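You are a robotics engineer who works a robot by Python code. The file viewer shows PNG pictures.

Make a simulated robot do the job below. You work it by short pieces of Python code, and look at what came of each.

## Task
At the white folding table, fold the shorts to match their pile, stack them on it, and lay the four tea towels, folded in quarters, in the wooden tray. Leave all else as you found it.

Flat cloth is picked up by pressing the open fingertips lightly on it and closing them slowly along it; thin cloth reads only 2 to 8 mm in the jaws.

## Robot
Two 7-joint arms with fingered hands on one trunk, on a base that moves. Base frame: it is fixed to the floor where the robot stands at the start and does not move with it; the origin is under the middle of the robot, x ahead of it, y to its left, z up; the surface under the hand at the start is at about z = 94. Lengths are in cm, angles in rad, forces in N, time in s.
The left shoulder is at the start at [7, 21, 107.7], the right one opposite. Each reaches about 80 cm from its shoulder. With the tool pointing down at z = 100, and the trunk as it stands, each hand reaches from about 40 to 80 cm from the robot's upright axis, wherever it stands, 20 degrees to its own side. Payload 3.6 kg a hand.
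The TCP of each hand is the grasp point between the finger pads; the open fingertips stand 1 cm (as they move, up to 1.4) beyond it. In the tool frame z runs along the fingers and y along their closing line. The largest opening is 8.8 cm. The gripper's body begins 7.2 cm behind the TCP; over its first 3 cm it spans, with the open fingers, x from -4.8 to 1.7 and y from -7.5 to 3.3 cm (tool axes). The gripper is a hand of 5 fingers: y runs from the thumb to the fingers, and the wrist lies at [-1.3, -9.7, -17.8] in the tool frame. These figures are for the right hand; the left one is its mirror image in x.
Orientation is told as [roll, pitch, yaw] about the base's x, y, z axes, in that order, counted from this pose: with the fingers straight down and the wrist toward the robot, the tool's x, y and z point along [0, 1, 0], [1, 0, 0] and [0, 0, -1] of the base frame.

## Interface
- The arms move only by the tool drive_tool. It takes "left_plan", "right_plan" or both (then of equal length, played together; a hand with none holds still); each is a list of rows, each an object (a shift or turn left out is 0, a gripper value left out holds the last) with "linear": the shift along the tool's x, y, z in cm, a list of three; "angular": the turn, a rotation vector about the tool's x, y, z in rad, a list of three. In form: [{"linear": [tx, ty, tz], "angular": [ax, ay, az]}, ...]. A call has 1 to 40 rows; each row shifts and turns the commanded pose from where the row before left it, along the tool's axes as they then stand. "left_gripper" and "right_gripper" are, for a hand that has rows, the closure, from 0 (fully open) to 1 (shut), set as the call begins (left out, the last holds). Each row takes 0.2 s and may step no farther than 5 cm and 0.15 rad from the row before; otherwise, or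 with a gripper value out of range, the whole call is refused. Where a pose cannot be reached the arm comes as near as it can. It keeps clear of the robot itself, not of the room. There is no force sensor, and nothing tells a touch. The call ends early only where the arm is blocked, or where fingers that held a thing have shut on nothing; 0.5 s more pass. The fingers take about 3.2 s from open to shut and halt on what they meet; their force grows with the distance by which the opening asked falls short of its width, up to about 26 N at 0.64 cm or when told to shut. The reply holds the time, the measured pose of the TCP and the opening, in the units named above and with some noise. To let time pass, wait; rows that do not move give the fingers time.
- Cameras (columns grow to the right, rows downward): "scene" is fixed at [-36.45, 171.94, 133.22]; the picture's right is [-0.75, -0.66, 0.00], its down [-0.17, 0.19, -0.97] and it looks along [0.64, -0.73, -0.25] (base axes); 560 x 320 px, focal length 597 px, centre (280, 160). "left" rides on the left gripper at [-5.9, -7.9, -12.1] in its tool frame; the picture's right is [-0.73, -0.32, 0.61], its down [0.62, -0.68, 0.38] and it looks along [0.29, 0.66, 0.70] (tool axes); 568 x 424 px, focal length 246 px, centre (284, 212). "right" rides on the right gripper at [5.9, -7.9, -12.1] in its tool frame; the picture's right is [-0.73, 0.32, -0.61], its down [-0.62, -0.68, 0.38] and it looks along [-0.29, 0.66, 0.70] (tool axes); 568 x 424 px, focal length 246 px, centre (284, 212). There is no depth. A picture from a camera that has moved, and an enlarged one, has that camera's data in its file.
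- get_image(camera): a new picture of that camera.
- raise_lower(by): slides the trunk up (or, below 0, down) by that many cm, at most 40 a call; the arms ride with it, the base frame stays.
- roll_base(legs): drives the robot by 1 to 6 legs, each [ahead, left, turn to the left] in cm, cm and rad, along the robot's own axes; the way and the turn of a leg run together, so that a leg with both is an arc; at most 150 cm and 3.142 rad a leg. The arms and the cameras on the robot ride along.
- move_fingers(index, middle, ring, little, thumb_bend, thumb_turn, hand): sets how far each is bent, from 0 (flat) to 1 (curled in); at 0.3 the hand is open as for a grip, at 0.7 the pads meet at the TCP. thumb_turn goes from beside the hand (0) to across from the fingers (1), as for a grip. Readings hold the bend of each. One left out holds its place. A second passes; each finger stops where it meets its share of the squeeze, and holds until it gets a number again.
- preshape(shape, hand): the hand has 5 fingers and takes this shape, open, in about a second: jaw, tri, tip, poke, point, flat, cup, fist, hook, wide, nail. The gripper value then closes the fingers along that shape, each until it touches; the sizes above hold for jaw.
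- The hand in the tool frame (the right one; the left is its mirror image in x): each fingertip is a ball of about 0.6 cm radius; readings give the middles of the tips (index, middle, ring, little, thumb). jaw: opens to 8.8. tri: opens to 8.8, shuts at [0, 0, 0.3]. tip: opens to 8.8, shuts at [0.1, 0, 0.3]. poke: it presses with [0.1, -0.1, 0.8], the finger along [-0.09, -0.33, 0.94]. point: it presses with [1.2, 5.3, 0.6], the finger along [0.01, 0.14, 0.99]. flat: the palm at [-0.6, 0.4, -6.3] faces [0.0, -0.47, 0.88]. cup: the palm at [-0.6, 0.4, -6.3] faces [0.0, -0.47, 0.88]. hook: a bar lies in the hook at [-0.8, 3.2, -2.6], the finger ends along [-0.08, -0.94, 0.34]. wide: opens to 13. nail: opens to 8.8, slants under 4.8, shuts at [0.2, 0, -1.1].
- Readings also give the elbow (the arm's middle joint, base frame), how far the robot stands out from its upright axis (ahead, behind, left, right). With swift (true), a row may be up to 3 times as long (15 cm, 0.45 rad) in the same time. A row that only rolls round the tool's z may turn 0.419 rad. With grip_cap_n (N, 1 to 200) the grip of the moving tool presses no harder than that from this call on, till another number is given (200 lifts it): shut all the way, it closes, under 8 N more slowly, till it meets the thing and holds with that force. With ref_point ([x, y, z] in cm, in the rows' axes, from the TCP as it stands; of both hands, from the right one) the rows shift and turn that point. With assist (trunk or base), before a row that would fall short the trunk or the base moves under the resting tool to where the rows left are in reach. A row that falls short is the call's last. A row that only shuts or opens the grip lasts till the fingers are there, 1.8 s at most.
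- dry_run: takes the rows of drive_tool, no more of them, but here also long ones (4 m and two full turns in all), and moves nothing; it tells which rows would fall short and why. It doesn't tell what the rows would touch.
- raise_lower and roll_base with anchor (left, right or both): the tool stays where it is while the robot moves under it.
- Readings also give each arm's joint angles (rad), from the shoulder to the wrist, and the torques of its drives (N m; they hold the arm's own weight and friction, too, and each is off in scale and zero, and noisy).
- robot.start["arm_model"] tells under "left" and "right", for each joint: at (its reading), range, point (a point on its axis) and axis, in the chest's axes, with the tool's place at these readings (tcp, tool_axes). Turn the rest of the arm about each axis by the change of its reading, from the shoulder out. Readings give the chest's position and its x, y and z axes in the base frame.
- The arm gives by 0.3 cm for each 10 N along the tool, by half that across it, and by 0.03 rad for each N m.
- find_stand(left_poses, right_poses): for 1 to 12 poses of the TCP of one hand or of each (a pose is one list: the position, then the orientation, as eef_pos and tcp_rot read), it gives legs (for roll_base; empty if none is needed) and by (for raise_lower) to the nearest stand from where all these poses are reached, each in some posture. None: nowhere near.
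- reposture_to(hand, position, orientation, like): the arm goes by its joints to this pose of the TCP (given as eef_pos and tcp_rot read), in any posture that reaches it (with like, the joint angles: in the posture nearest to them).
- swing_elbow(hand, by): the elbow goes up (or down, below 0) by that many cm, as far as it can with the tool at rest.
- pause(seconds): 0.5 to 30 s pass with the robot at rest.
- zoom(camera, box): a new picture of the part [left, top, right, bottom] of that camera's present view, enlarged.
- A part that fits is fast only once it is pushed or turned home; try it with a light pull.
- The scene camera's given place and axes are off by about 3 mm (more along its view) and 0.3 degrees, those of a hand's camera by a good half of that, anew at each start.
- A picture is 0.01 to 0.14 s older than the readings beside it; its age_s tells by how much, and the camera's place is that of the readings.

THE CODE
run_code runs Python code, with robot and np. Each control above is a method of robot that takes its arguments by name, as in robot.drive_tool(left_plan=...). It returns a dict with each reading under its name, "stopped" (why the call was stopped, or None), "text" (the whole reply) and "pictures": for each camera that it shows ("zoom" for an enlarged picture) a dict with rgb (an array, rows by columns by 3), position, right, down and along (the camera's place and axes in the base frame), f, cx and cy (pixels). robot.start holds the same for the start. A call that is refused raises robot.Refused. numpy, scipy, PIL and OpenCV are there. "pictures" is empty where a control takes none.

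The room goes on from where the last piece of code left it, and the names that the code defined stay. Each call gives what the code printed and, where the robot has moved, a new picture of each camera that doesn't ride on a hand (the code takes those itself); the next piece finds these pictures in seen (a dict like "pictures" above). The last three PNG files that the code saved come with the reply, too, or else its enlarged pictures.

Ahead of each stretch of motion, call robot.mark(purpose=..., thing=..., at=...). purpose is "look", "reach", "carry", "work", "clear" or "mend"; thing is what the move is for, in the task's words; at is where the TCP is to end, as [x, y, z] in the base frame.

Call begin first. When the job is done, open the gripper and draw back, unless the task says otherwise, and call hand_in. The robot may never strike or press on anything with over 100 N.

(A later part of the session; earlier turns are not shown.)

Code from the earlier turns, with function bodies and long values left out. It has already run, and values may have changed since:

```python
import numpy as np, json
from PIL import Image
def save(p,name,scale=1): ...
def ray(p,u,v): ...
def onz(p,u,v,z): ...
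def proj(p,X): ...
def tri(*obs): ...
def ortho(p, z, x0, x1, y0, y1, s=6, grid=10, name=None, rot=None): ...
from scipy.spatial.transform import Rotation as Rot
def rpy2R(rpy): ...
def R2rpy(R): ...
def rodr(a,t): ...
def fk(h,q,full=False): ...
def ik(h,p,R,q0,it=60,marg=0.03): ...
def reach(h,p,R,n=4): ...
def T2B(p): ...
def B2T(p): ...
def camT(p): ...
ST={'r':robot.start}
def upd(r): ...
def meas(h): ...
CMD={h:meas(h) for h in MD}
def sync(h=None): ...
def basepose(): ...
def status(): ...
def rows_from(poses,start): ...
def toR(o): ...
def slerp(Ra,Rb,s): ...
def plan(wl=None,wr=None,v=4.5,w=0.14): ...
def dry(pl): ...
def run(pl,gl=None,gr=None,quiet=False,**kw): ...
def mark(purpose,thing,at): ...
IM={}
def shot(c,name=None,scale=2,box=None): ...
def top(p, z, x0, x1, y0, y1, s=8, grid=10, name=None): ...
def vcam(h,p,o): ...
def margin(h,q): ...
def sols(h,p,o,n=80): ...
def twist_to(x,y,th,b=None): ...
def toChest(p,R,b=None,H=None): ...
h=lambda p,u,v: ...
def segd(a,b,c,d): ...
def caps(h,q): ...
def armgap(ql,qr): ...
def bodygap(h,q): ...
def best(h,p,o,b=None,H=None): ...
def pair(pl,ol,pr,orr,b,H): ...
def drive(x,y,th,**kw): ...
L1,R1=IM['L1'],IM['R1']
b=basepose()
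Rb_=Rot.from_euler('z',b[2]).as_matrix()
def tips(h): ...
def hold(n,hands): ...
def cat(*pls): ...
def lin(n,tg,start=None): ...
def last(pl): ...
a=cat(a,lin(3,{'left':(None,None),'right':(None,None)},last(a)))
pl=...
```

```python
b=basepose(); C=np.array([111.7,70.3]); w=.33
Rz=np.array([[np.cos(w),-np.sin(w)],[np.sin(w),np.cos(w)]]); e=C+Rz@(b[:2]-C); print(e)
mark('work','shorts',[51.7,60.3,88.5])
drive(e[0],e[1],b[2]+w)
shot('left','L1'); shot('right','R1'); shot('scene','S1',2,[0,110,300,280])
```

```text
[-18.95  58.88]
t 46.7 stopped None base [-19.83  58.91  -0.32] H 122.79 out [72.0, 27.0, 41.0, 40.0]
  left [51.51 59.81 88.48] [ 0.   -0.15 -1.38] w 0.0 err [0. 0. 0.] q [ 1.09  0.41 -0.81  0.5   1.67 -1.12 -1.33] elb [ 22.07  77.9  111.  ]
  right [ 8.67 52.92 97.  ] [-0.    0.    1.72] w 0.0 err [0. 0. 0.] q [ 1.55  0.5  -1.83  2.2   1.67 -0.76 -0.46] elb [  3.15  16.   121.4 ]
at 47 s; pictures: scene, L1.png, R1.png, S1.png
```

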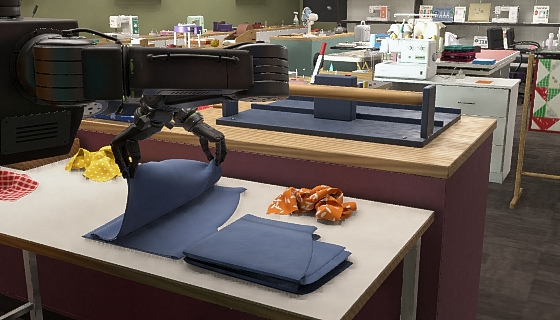

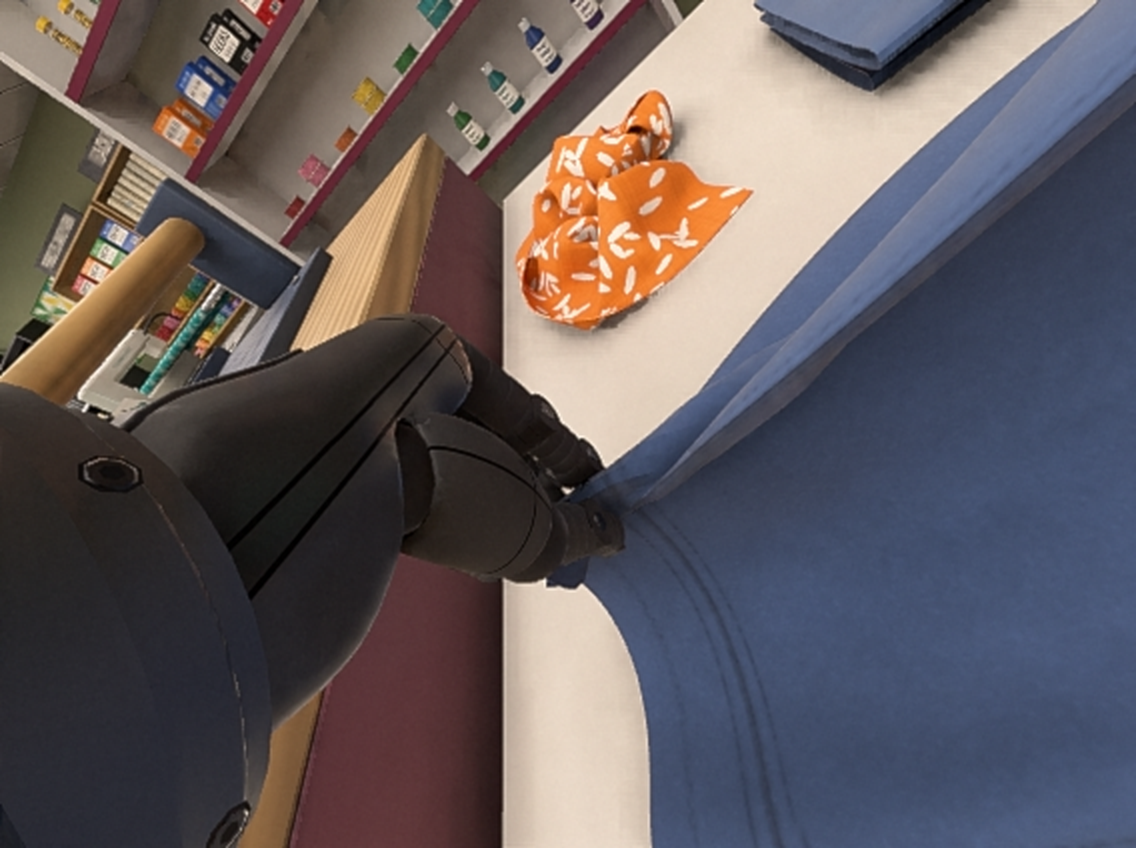

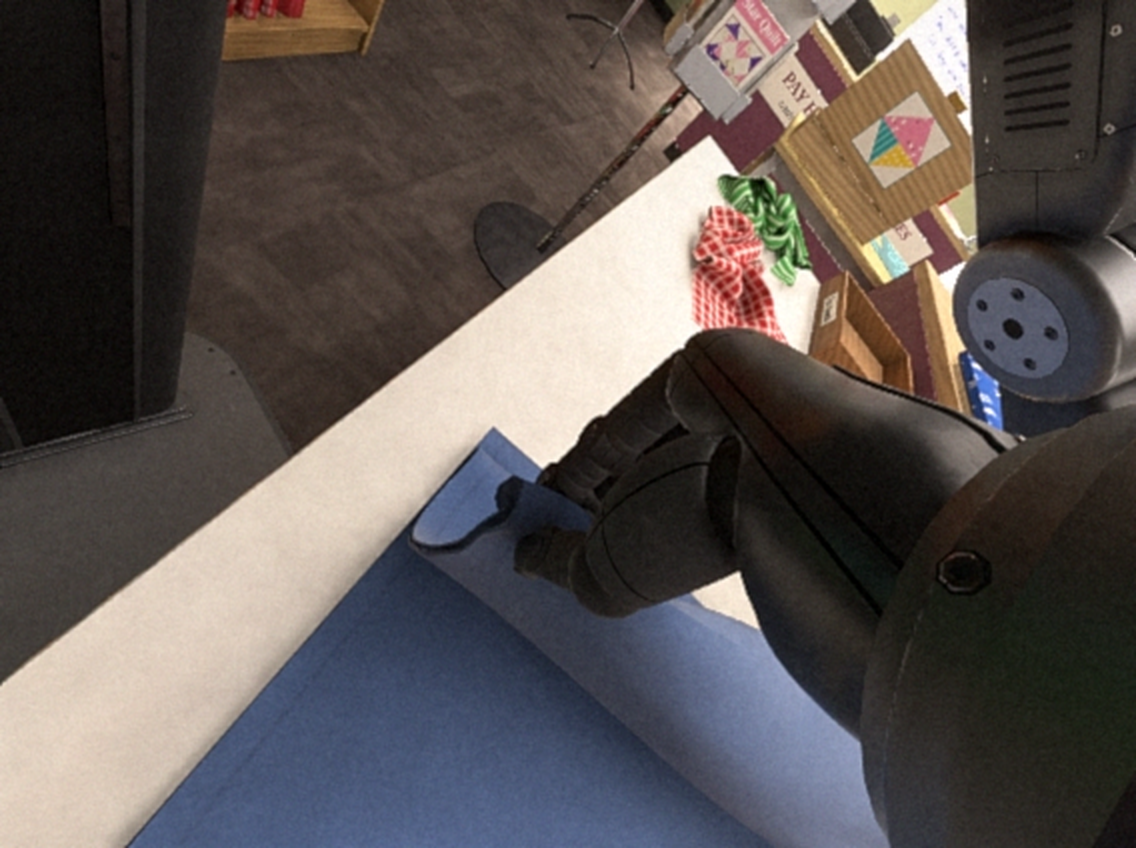

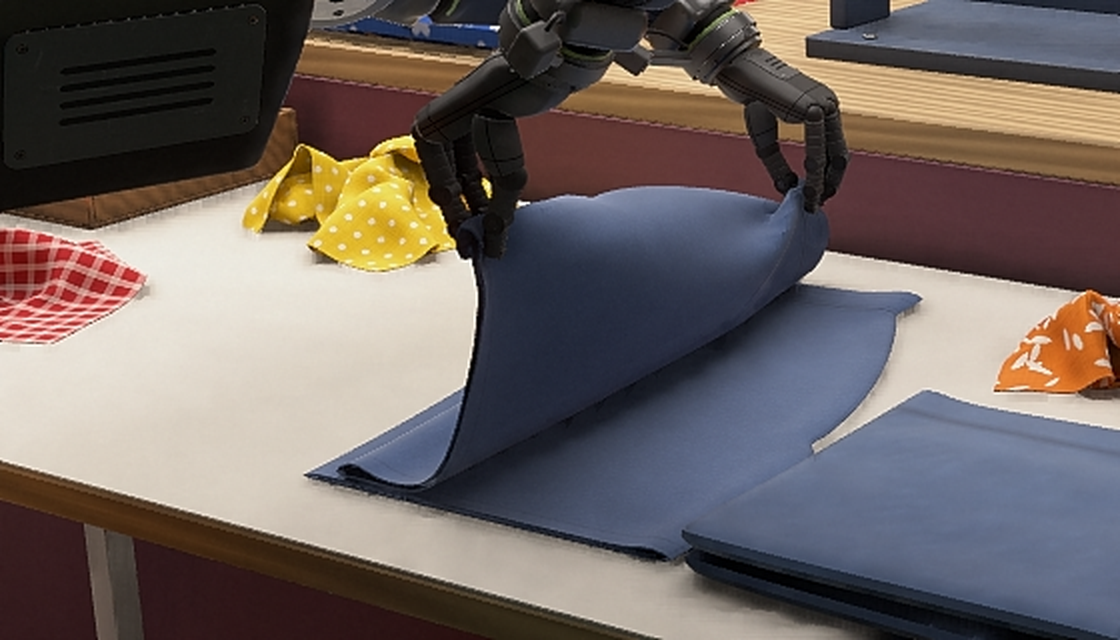

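```python
L1,R1,S1=IM['L1'],IM['R1'],IM['S1']
print('upper inner hem',tri(h(R1,483,446),h(S1,338,469)),'lower inner hem',tri(h(R1,493,428),h(S1,304,475)))
print(onz(R1,483/2,446/2,81),onz(R1,493/2,428/2,80.4))
top(L1,80.5,20,66,35,85,s=14,name='o2')
for a,b_ in [(.6,.6),(.3,.6),(0,.5)]:
    RL=Rot.from_euler('x',a).as_matrix()@rpy2R([0,-.15,-1.5]); RR=Rot.from_euler('x',b_).as_matrix()@rpy2R([0,0,1.57])
    print(RL[:,2],RR[:,2])
    dry(plan(wl=[([51.7,56,83.5],RL)],wr=[([9,43.5,83.5],RR)]))
```

```text
upper inner hem (array([ 7.41, 64.09, 81.82]), [0.24, 0.24]) lower inner hem (array([ 7.14, 66.64, 80.95]), [0.39, 0.39])
[ 7.64 64.43 81.  ] [ 7.38 66.64 80.4 ]
[ 0.01  0.44 -0.9 ] [ 0.    0.56 -0.83]
5 rows: left hand would fall short: row 2, 3, 4, 5 (row 2: the arm is stretched; short by 1.1 cm and 0.105 rad; no clear posture reaches the last pose from here; it does with the base 10.0 cm ahead and 0.0 to the left; with assist the robot looks for a place from which the rows are in reach)
left fingertips at the last pose, as now bent (base frame): [[81.5, 58.9, 82.7], [82.0, 57.4, 83.0], [82.8, 56.4, 83.5], [82.5, 55.1, 84.5], [82.8, 58.8, 83.5]]
right fingertips at the last pose, as now bent (base frame): [[60.9, 98.2, 83.3], [61.3, 96.8, 83.3], [61.3, 95.4, 83.5], [61.0, 94.1, 84.3], [60.1, 97.4, 82.7]]
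[ 0.01  0.15 -0.99] [ 0.    0.56 -0.83]
5 rows: left hand would fall short: row 2, 3, 4, 5 (row 2: the arm is stretched; short by 1.1 cm and 0.052 rad; the last pose is in reach with the trunk moved by -15.0 cm; with assist the robot looks for a place from which the rows are in reach)
left fingertips at the last pose, as now bent (base frame): [[81.3, 58.9, 82.9], [81.8, 57.4, 83.1], [82.8, 56.4, 83.4], [82.8, 55.2, 84.5], [82.8, 58.8, 83.3]]
right fingertips at the last pose, as now bent (base frame): [[60.9, 98.2, 83.3], [61.3, 96.8, 83.3], [61.3, 95.4, 83.5], [61.0, 94.1, 84.3], [60.1, 97.4, 82.7]]
[ 0.01 -0.15 -0.99] [ 0.    0.48 -0.88]
4 rows: left hand would fall short: row 1, 2, 3, 4 (row 1: the arm is stretched; short by 0.4 cm and 0.0 rad; the last pose is in reach with the trunk moved by -10.0 cm; with assist the robot looks for a place from which the rows are in reach)
left fingertips at the last pose, as now bent (base frame): [[81.2, 58.8, 83.1], [81.7, 57.3, 83.3], [82.8, 56.4, 83.4], [83.1, 55.2, 84.5], [82.7, 58.8, 83.1]]
right fingertips at the last pose, as now bent (base frame): [[60.9, 98.2, 83.3], [61.3, 96.8, 83.2], [61.3, 95.4, 83.5], [61.1, 94.1, 84.4], [60.0, 97.4, 82.8]]
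at 47 s; pictures: scene, o2.png
```

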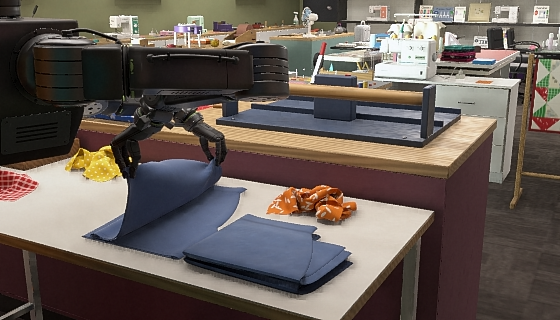

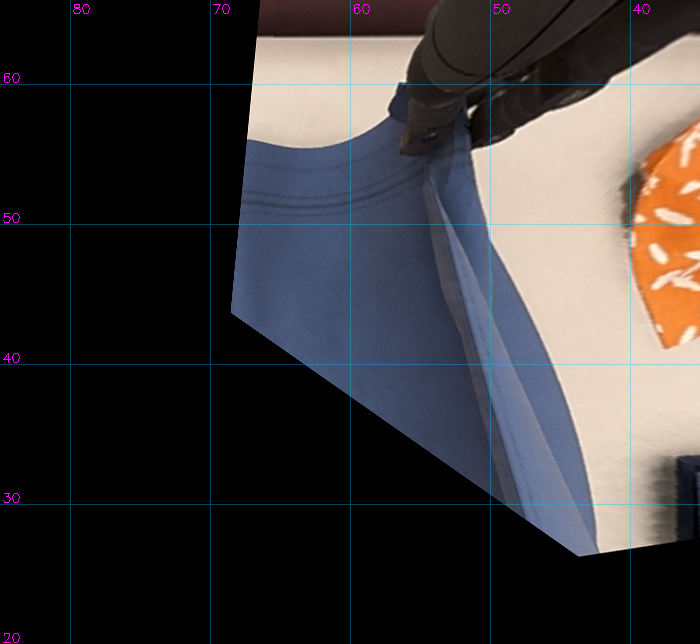

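```python
def rx(a): return Rot.from_euler('x',a).as_matrix()
def ry(a): return Rot.from_euler('y',a).as_matrix()
def rz(a): return Rot.from_euler('z',a).as_matrix()
for a,pt in [(.4,-.45),(.3,-.5),(.2,-.55),(.1,-.6)]:
    RL=rx(a)@rpy2R([0,pt,-1.45]); RR=rx(.6)@rpy2R([0,0,1.57])
    pl=plan(wl=[([51.4,58.5,87],rpy2R([0,-.42,-1.4]),2),([51.4,55.8,83.3],RL,1.5)],wr=[([9,49.5,89],None,3),([9,43.2,83],RR,2)])
    r=dry(pl)
    if 'short' not in r['text']: print(a,pt); break
if 'short' not in r['text']:
    mark('work','shorts',[51.4,55.8,83.3]); run(pl)
    shot('left','L1'); shot('right','R1'); shot('scene','S1',2,[40,130,300,280])
```

```text
8 rows: left hand would fall short: row 3, 5, 6, 8 (row 3: the arm is stretched; short by 0.6 cm and 0.087 rad; the last pose is in reach with the trunk moved by -5.0 cm; with assist the robot looks for a place from which the rows are in reach)
left fingertips at the last pose, as now bent (base frame): [[80.9, 59.1, 82.8], [81.6, 57.6, 83.1], [82.6, 56.7, 83.3], [82.8, 55.6, 84.5], [82.4, 59.0, 83.0]]
right fingertips at the last pose, as now bent (base frame): [[60.6, 98.1, 82.8], [61.0, 96.8, 82.7], [61.0, 95.3, 83.0], [60.7, 94.0, 83.8], [59.8, 97.3, 82.2]]
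8 rows: left hand would fall short: row 3, 4, 5, 6, 7, 8 (row 3: the arm is stretched; short by 0.6 cm and 0.087 rad; the last pose is in reach with the trunk moved by -5.0 cm; with assist the robot looks for a place from which the rows are in reach)
left fingertips at the last pose, as now bent (base frame): [[80.9, 59.0, 82.9], [81.5, 57.6, 83.2], [82.6, 56.7, 83.3], [83.0, 55.6, 84.4], [82.4, 59.0, 82.9]]
right fingertips at the last pose, as now bent (base frame): [[60.6, 98.1, 82.8], [61.0, 96.8, 82.7], [61.0, 95.3, 83.0], [60.7, 94.0, 83.8], [59.8, 97.3, 82.2]]
8 rows: left hand would fall short: row 3, 4, 5, 6, 7, 8 (row 3: the arm is stretched; short by 0.6 cm and 0.087 rad; the last pose is in reach with the trunk moved by -10.0 cm; with assist the robot looks for a place from which the rows are in reach)
left fingertips at the last pose, as now bent (base frame): [[80.8, 59.0, 83.0], [81.5, 57.6, 83.2], [82.6, 56.7, 83.2], [83.2, 55.6, 84.4], [82.3, 59.0, 82.8]]
right fingertips at the last pose, as now bent (base frame): [[60.6, 98.1, 82.8], [61.0, 96.8, 82.7], [61.0, 95.3, 83.0], [60.7, 94.0, 83.8], [59.8, 97.3, 82.2]]
8 rows: left hand would fall short: row 3, 4, 5, 6, 7, 8 (row 3: the arm is stretched; short by 0.6 cm and 0.087 rad; the last pose is in reach with the trunk moved by -10.0 cm; with assist the robot looks for a place from which the rows are in reach)
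left fingertips at the last pose, as now bent (base frame): [[80.8, 59.0, 83.2], [81.5, 57.6, 83.3], [82.6, 56.7, 83.2], [83.3, 55.7, 84.3], [82.2, 59.0, 82.7]]
right fingertips at the last pose, as now bent (base frame): [[60.6, 98.1, 82.8], [61.0, 96.8, 82.7], [61.0, 95.3, 83.0], [60.7, 94.0, 83.8], [59.8, 97.3, 82.2]]
at 47 s; pictures: scene
```

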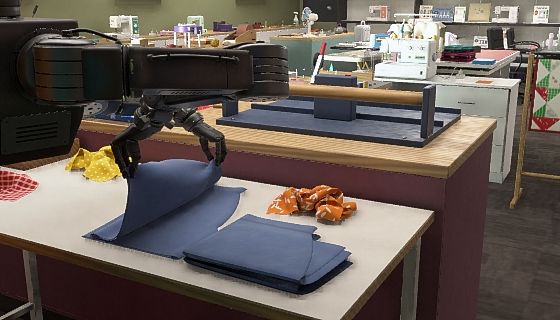

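```python
for a,pt in [(.45,-.3),(.35,-.35),(.2,-.4),(.1,-.5)]:
    RL=rx(a)@ry(pt)@rpy2R([0,0,-1.5]); RR=rx(.6)@rpy2R([0,0,1.57])
    pl=plan(wl=[([51.4,58.5,87],ry(pt*.8)@rpy2R([0,0,-1.45]),2),([51.4,55.8,83.3],RL,1.5)],wr=[([9,49.5,89],None,3),([9,43.2,83],RR,2)])
    r=dry(pl)
    if 'short' not in r['text']: print(a,pt); break
if 'short' not in r['text']:
    mark('work','shorts',[51.4,55.8,83.3]); run(pl)
    shot('left','L1'); shot('right','R1'); shot('scene','S1',2,[40,130,300,280])
```

```text
8 rows: every row is in reach
left fingertips at the last pose, as now bent (base frame): [[81.3, 59.0, 82.4], [81.6, 57.6, 83.1], [82.2, 56.7, 83.9], [81.7, 55.7, 85.1], [82.5, 59.0, 83.3]]
right fingertips at the last pose, as now bent (base frame): [[60.6, 98.1, 82.8], [61.0, 96.8, 82.7], [61.0, 95.3, 83.0], [60.7, 94.0, 83.8], [59.8, 97.3, 82.2]]
0.45 -0.3
t 49.3 stopped None base [-19.84  58.89  -0.32] H 122.72 out [73.0, 27.0, 31.0, 49.0]
  left [51.33 55.57 83.29] [ 0.33  0.43 -1.5 ] w 0.0 err [-0.07 -0.23 -0.01] q [ 1.15  0.19 -1.18  0.49  1.14 -0.98 -1.09] elb [ 21.5   70.55 111.1 ]
  right [ 9.01 42.94 82.94] [ 0.   -0.6   1.56] w 0.0 err [ 0.01 -0.26 -0.06] q [ 0.75  0.85 -1.5   1.69  2.45 -0.85 -1.89] elb [-11.82  11.56 106.6 ]
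at 50 s; pictures: scene, L1.png, R1.png, S1.png
```

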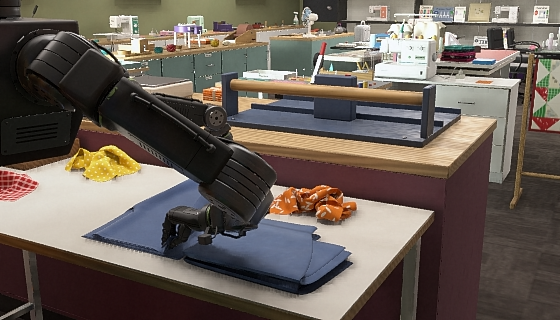

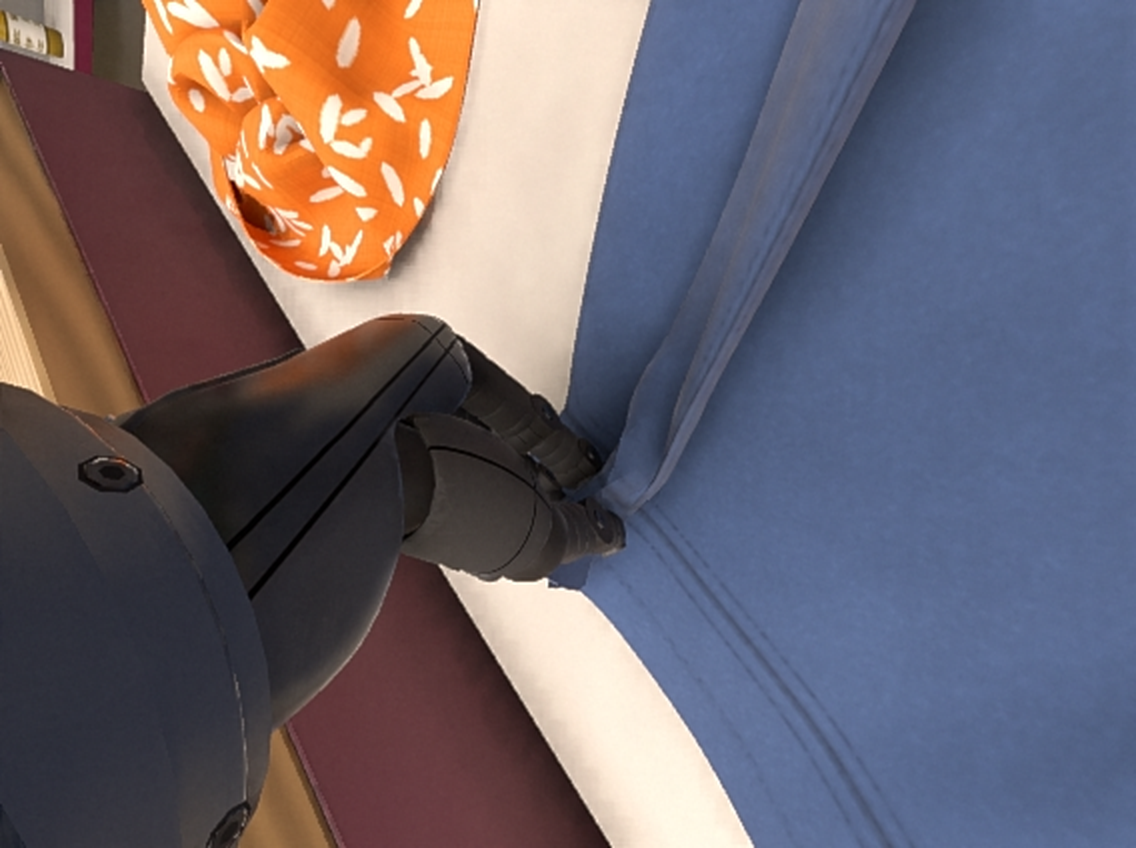

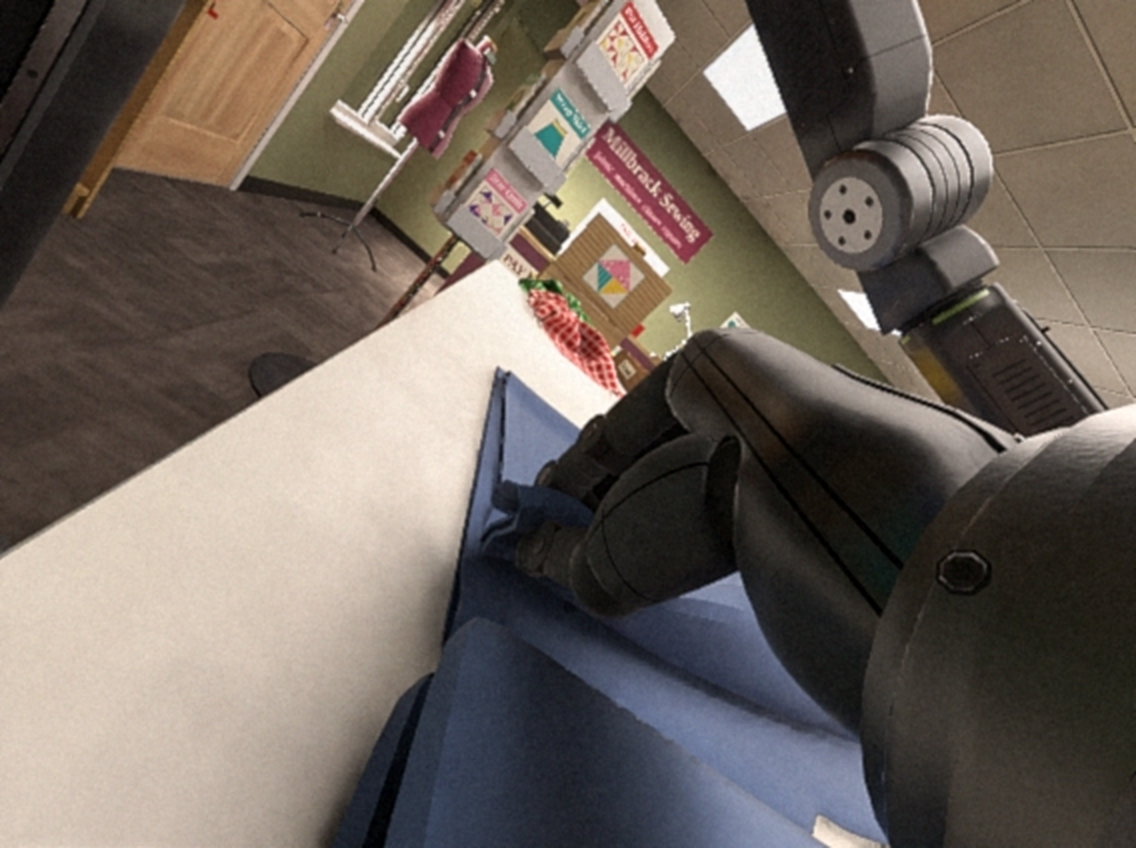

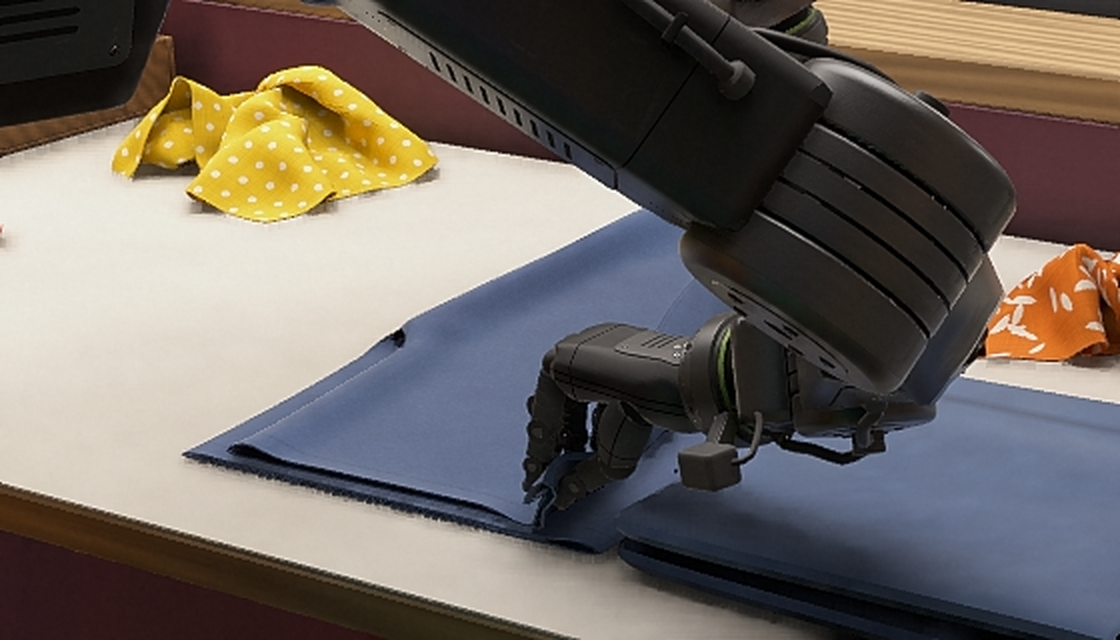

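```python
a=lin(6,{'left':([51.4,54.8,84.2],None),'right':([9,42.3,84],None)})
mark('clear','shorts',[51.4,54.8,84.2]); run(a,gl=.55,gr=.55)
shot('left','L1'); shot('right','R1'); shot('scene','S1',2,[40,130,300,280])
```

```text
t 52.5 stopped None base [-19.84  58.89  -0.32] H 122.8 out [74.0, 27.0, 30.0, 50.0]
  left [51.47 54.67 84.14] [ 0.33  0.43 -1.5 ] w 3.95 err [ 0.07 -0.13 -0.06] q [ 1.17  0.16 -1.17  0.45  1.14 -0.99 -1.1 ] elb [ 21.58  69.5  111.7 ]
  right [ 9.04 42.25 84.  ] [ 0.   -0.6   1.57] w 3.92 err [ 0.04 -0.05  0.  ] q [ 0.78  0.88 -1.5   1.72  2.46 -0.86 -1.88] elb [-11.95  10.97 107.4 ]
at 52 s; pictures: scene, L1.png, R1.png, S1.png
```

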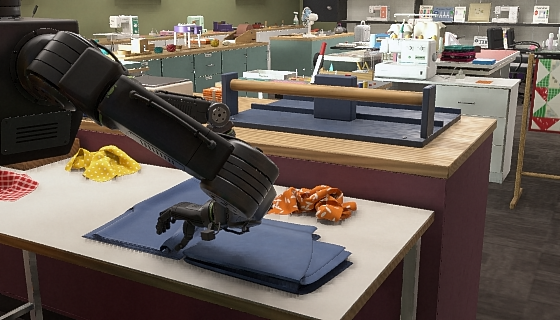

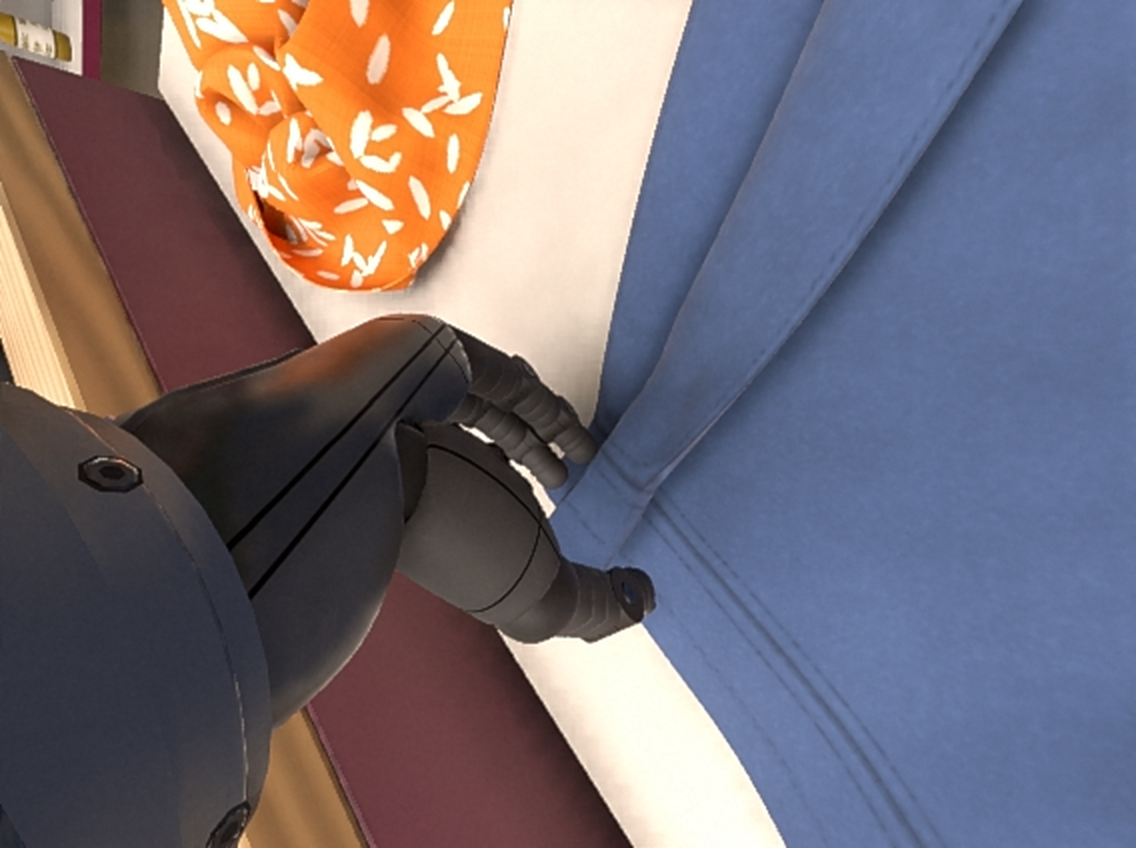

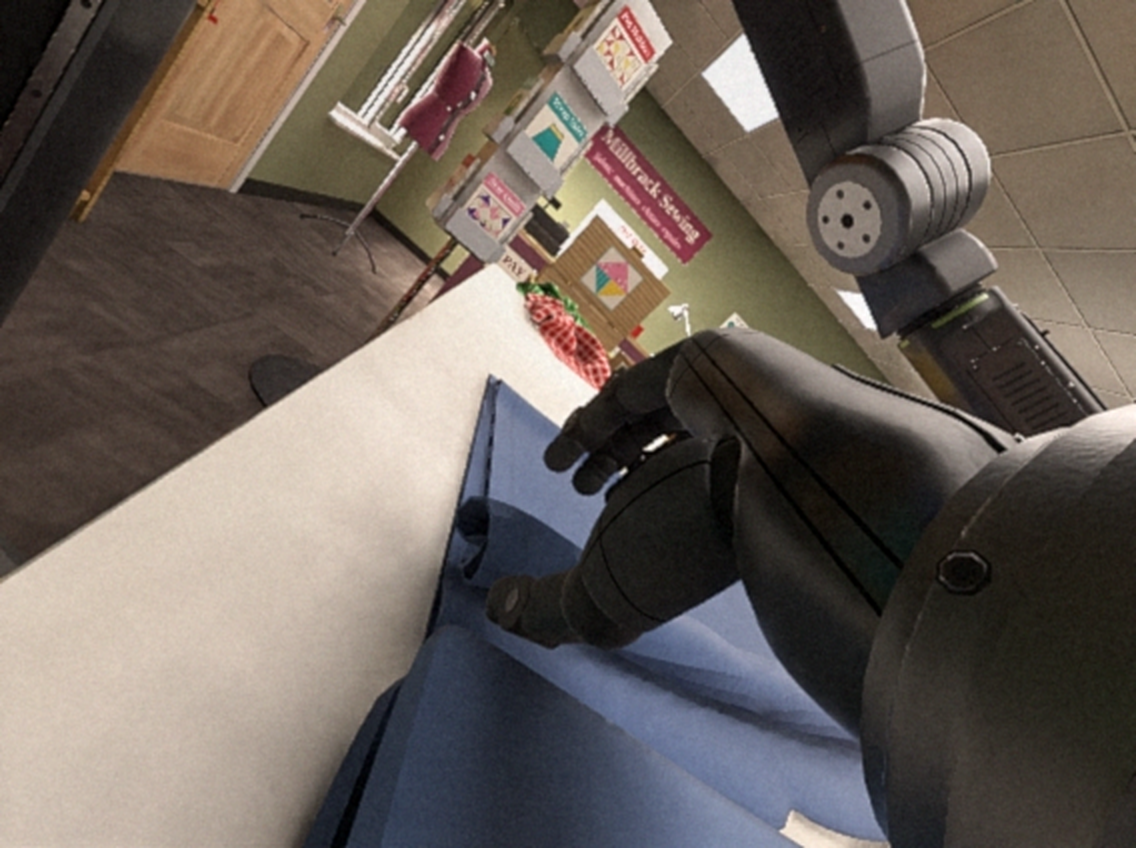

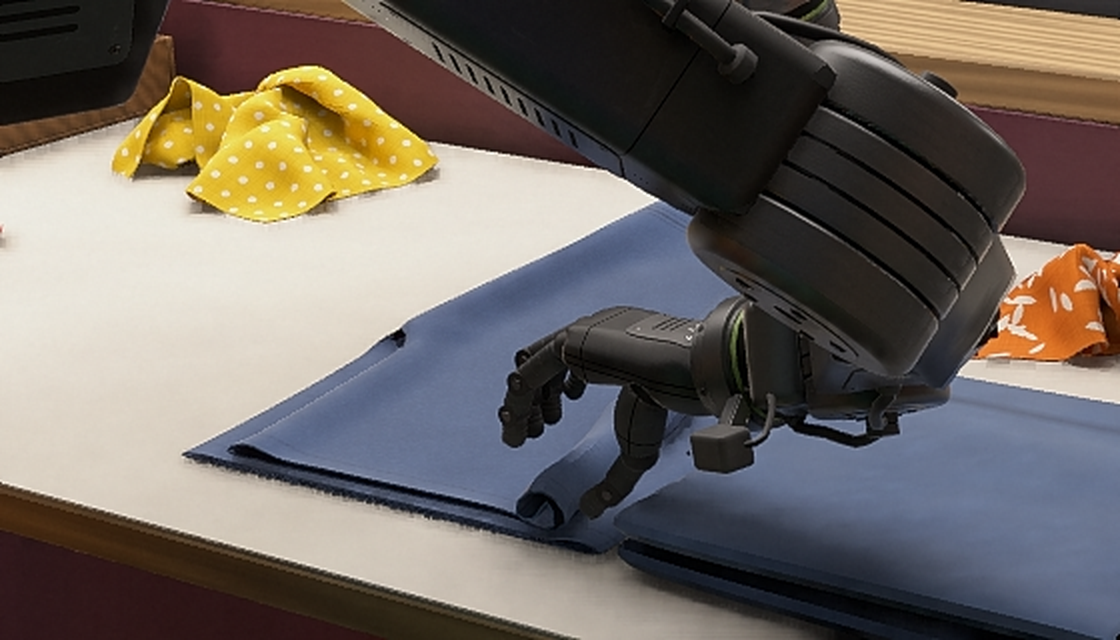

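```python
L1,R1,S1=IM['L1'],IM['R1'],IM['S1']
print('hem curl: edge',tri(h(R1,457,520),h(S1,519,508)),'top',tri(h(R1,470,497),h(S1,535,492)),'fold',tri(h(R1,468,580),h(S1,556,528)))
for z in [81.5,82.5]:
    print(z,[onz(L1,u/2,v/2,z)[:2] for u,v in [(655,492),(595,455),(850,250),(720,255),(1020,0),(825,0)]])
print(tips('left'),tips('right'))
top(L1,82,20,66,35,75,s=16,name='o2')
```

```text
hem curl: edge (array([ 7.04, 43.2 , 82.22]), [0.63, 0.63]) top (array([ 6.49, 41.75, 83.7 ]), [0.49, 0.49]) fold (array([ 8.24, 41.94, 81.22]), [0.4, 0.4])
81.5 [array([50.44, 55.23]), array([51.4 , 52.78]), array([41.55, 54.17]), array([43.63, 51.56]), array([36.39, 53.06]), array([37.87, 49.44])]
82.5 [array([49.83, 55.37]), array([50.73, 53.09]), array([41.56, 54.38]), array([43.5 , 51.96]), array([36.76, 53.35]), array([38.13, 49.98])]
[[51.22 52.46 82.67]
 [52.68 52.48 83.06]
 [53.9  52.17 83.81]
 [54.81 51.44 84.91]
 [51.35 57.2  85.08]] [[ 8.51 44.52 85.23]
 [ 9.92 44.65 85.23]
 [11.35 44.52 85.47]
 [12.54 43.98 86.39]
 [ 9.03 40.14 82.21]]
at 52 s; pictures: o2.png
```

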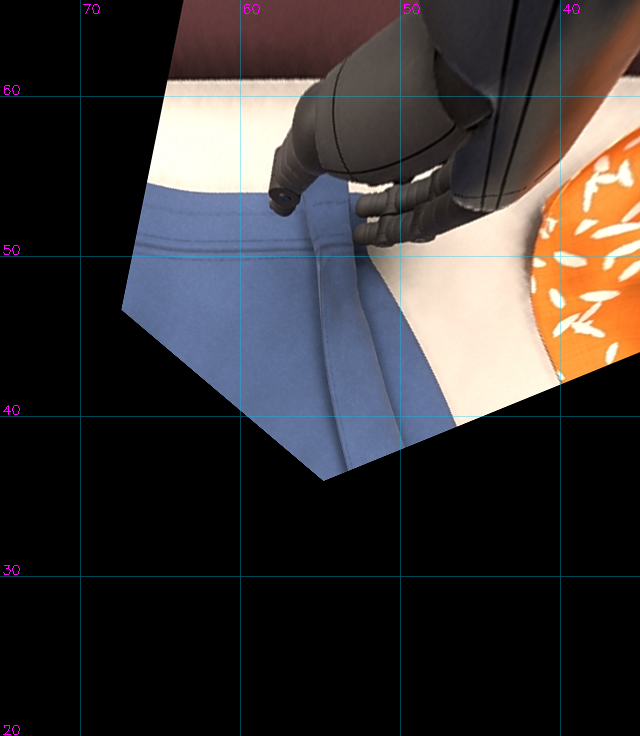

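```python
def bytip(h,pt,R,i=0): return np.array(pt,float)-toR(R)@np.array(ST['r'][h+'_fingertips'][i])
RL=rx(.4)@ry(-.1)@rpy2R([0,0,-1.45]); RR=rx(-.5)@rpy2R([0,0,1.57])
wl=[(bytip('left',[49,54,85.5],CMD['left'][1]),None,2),(bytip('left',[44,58,84.5],RL),RL,3),(bytip('left',[44,57.5,81.7],RL),RL,1.5),(bytip('left',[44.5,46,81.7],RL),RL,1.5),(bytip('left',[44,45,88],RL),RL,3)]
R_=rx(.3)@rpy2R([0,0,1.57])
wr=[([10,43.5,87],R_,2),(bytip('right',[12.5,49,84.5],RR),RR,3),(bytip('right',[12.5,48.5,81.7],RR),RR,1.5),(bytip('right',[12.5,39.3,82],RR),RR,1.5),(bytip('right',[13,39,88],RR),RR,3)]
pl=plan(wl=wl,wr=wr); r=dry(pl)
if 'short' not in r['text']:
    mark('mend','shorts',wl[-1][0]); run(pl)
    shot('left','L1'); shot('right','R1'); shot('scene','S1',2,[40,130,300,280])
```

```text
22 rows: every row is in reach
left fingertips at the last pose, as now bent (base frame): [[69.7, 63.7, 87.9], [70.2, 62.4, 88.1], [70.3, 61.1, 88.6], [70.1, 59.8, 89.6], [74.4, 64.9, 90.1]]
right fingertips at the last pose, as now bent (base frame): [[57.3, 92.7, 88.0], [57.6, 91.3, 88.0], [58.1, 90.0, 88.1], [58.9, 89.0, 89.0], [52.9, 91.3, 90.5]]
t 58.1 stopped None base [-19.84  58.89  -0.32] H 122.74 out [70.0, 27.0, 32.0, 42.0]
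  left [44.2  47.23 89.2 ] [ 0.15  0.39 -1.44] w 3.95 err [ 0.02 -0.08 -0.1 ] q [ 1.19  0.2  -1.22  0.83  1.15 -1.22 -0.62] elb [ 22.01  70.54 112.4 ]
  right [13.62 36.84 89.48] [-0.    0.5   1.57] w 3.92 err [ 0.08 -0.03  0.02] q [ 1.66  0.56 -2.11  2.03  1.47 -0.96 -0.44] elb [  1.82  14.54 123.6 ]
at 58 s; pictures: scene, L1.png, R1.png, S1.png
```

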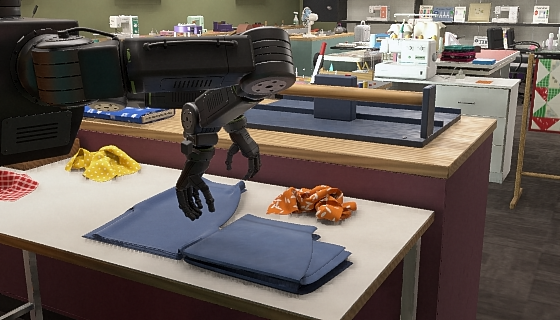

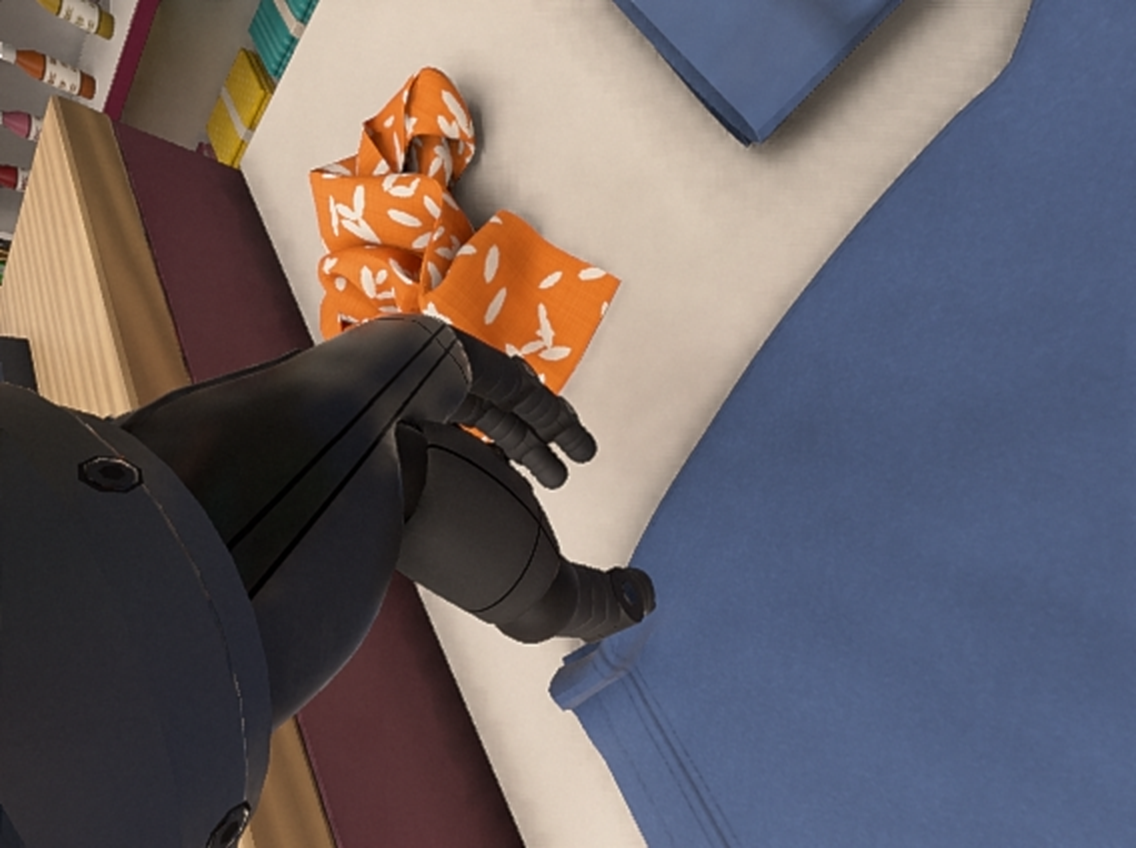

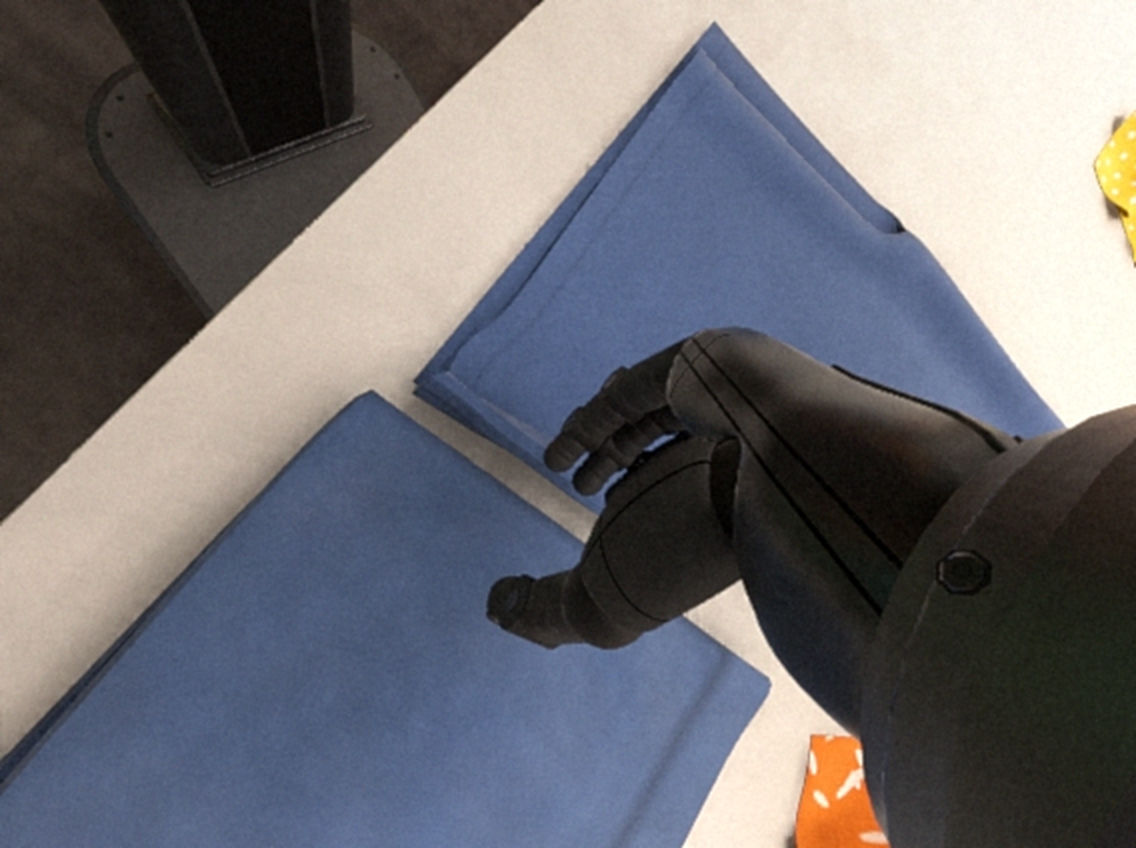

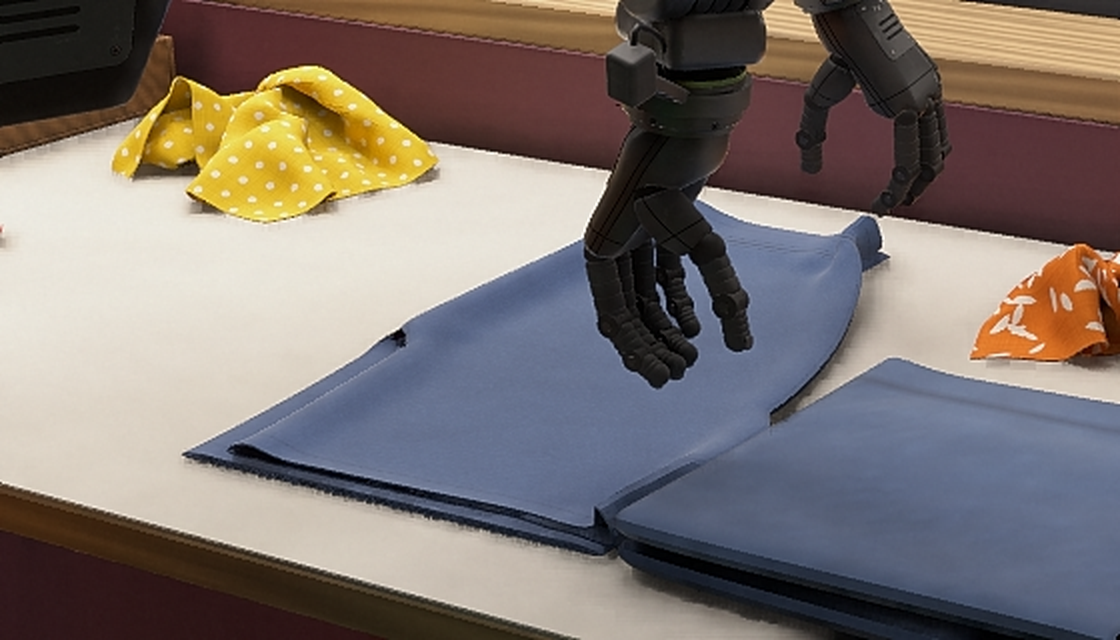

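```python
status()
L1,R1=IM['L1'],IM['R1']; IM['Le']=L1; IM['Re']=R1
a=top(L1,81,20,62,30,75,s=14); b_=top(R1,81,0,42,30,75,s=14)
Image.fromarray(np.hstack([a,b_])).save('o2.png')
shot('scene','S2',1.6,[200,165,270,205]); shot('scene','S3',1.6,[140,230,210,270])
```

```text
t 58.1 stopped None base [-19.84  58.89  -0.32] H 122.74 out [70.0, 27.0, 32.0, 42.0]
  left [44.2  47.23 89.2 ] [ 0.15  0.39 -1.44] w 3.95 err [ 0.02 -0.08 -0.1 ] q [ 1.19  0.2  -1.22  0.83  1.15 -1.22 -0.62] elb [ 22.01  70.54 112.4 ]
  right [13.62 36.84 89.48] [-0.    0.5   1.57] w 3.92 err [ 0.08 -0.03  0.02] q [ 1.66  0.56 -2.11  2.03  1.47 -0.96 -0.44] elb [  1.82  14.54 123.6 ]
at 58 s; pictures: o2.png, S2.png, S3.png
```

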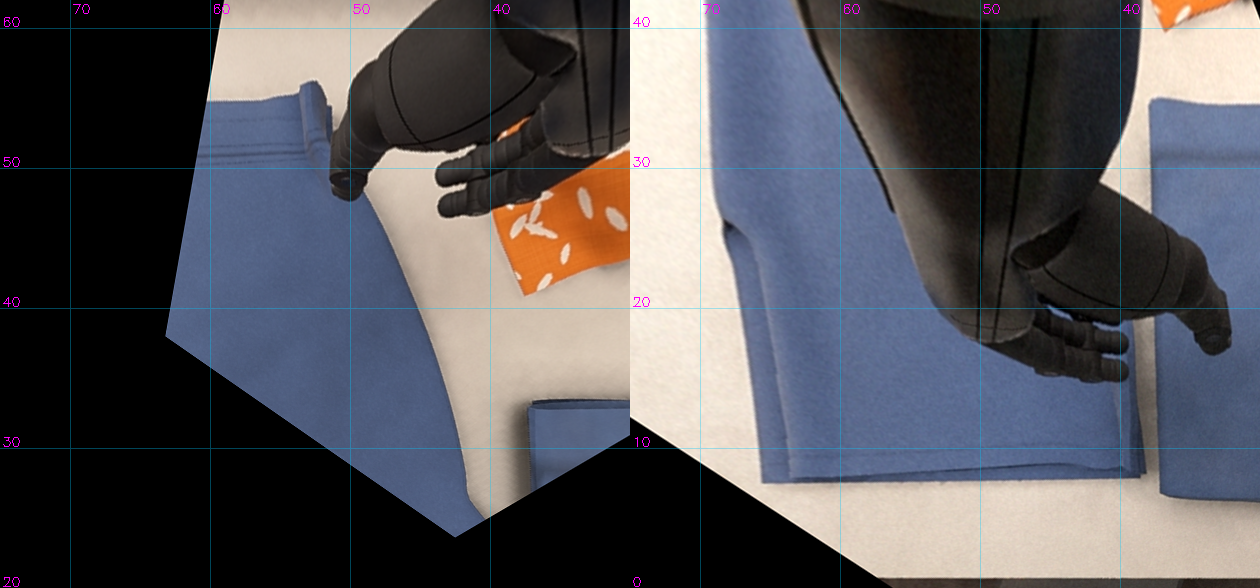

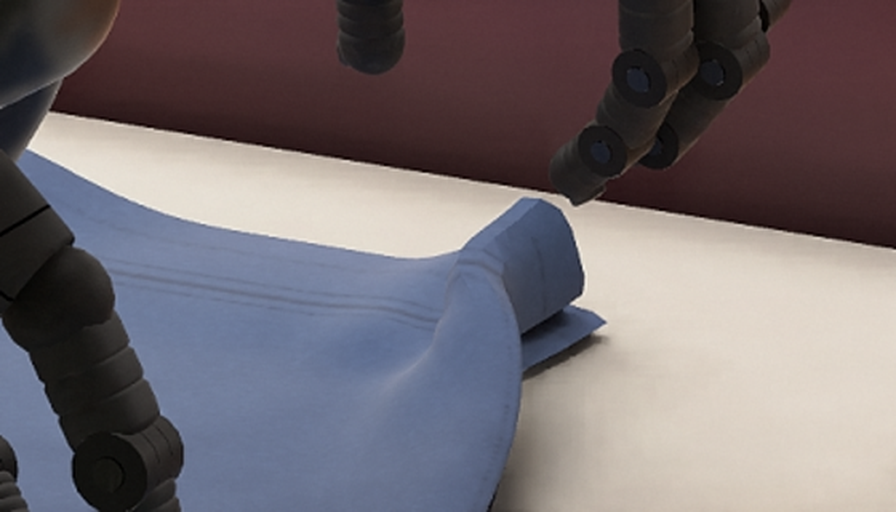

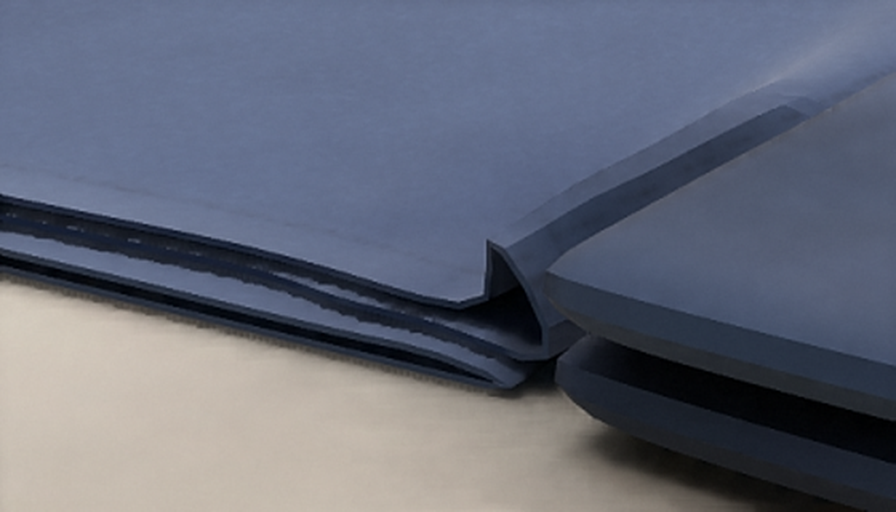

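```python
for nm,pl_,pr_,o,b in [('grasp',[27.8,64.8,81],[27.8,44.5,81],[0,0,0],[-31,54.6,0]),('top',[36,64.8,110],[36,44.5,110],[0,-.35,0],[-31,54.6,0]),('end',[9,64.8,85],[9,44.5,85],[0,-.7,0],[-31,54.6,0]),('end',[9,64.8,85],[9,44.5,85],[0,-.55,0],[-31,54.6,0]),('back',[5,64.8,88],[5,44.5,88],[0,-.5,0],[-31,54.6,0])]:
    print(nm,np.array(pair(pl_,o,pr_,o,b,122.8)))
mark('reach','shorts',[27.8,64.8,88])
drive(-32,54.6,0)
pl=plan(wl=[([27.8,64.8,88],[0,0,0])],wr=[([27.8,44.5,88],[0,0,0])]); r=dry(pl)
if 'short' not in r['text']:
    run(pl,gl=.33,gr=.33); shot('left','L1'); shot('right','R1')
    a=top(IM['L1'],81,10,50,35,80,s=14); b_=top(IM['R1'],81,10,50,30,75,s=14); Image.fromarray(np.hstack([a,b_])).save('o2.png')
```

```text
grasp [ 0.54 11.3  21.46]
top [ 0.45 11.3  22.64]
end [ 0.42 11.3   4.5 ]
end [ 0.34 11.3   3.16]
back [ 0.16 11.3  -0.69]
t 60.2 stopped None base [-31.88  54.57  -0.  ] H 122.73 out [70.0, 27.0, 32.0, 42.0]
  left [32.54 63.56 89.17] [ 0.15  0.39 -1.12] w 3.95 err [0. 0. 0.] q [ 1.19  0.2  -1.22  0.83  1.15 -1.22 -0.62] elb [  4.13  78.71 112.4 ]
  right [ 6.76 44.11 89.45] [-0.    0.5   1.89] w 3.92 err [0. 0. 0.] q [ 1.66  0.56 -2.11  2.03  1.47 -0.96 -0.44] elb [  2.52  19.2  123.6 ]
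14 rows: every row is in reach
left fingertips at the last pose, as now bent (base frame): [[85.7, 81.2, 87.7], [87.1, 81.6, 87.6], [88.5, 81.8, 88.0], [89.8, 81.9, 89.0], [85.1, 86.5, 87.8]]
right fingertips at the last pose, as now bent (base frame): [[66.9, 77.1, 87.8], [65.5, 76.8, 87.8], [64.1, 76.4, 88.0], [63.0, 76.1, 89.1], [65.2, 82.2, 87.8]]
t 64.2 stopped None base [-31.88  54.57  -0.  ] H 122.77 out [66.0, 27.0, 41.0, 41.0]
  left [27.74 64.77 88.01] [-0.01  0.   -0.  ] w 5.81 err [-0.06 -0.03  0.01] q [ 0.87  0.49 -1.1   1.56  0.44 -1.25  0.97] elb [ -2.24  87.55 105.6 ]
  right [27.73 44.46 88.06] [ 0. -0.  0.] w 6.09 err [-0.07 -0.04  0.06] q [ 1.36  0.52 -1.8   1.55  0.7  -1.01  1.39] elb [  2.36  20.36 116.2 ]
at 64 s; pictures: scene, L1.png, R1.png, o2.png
```

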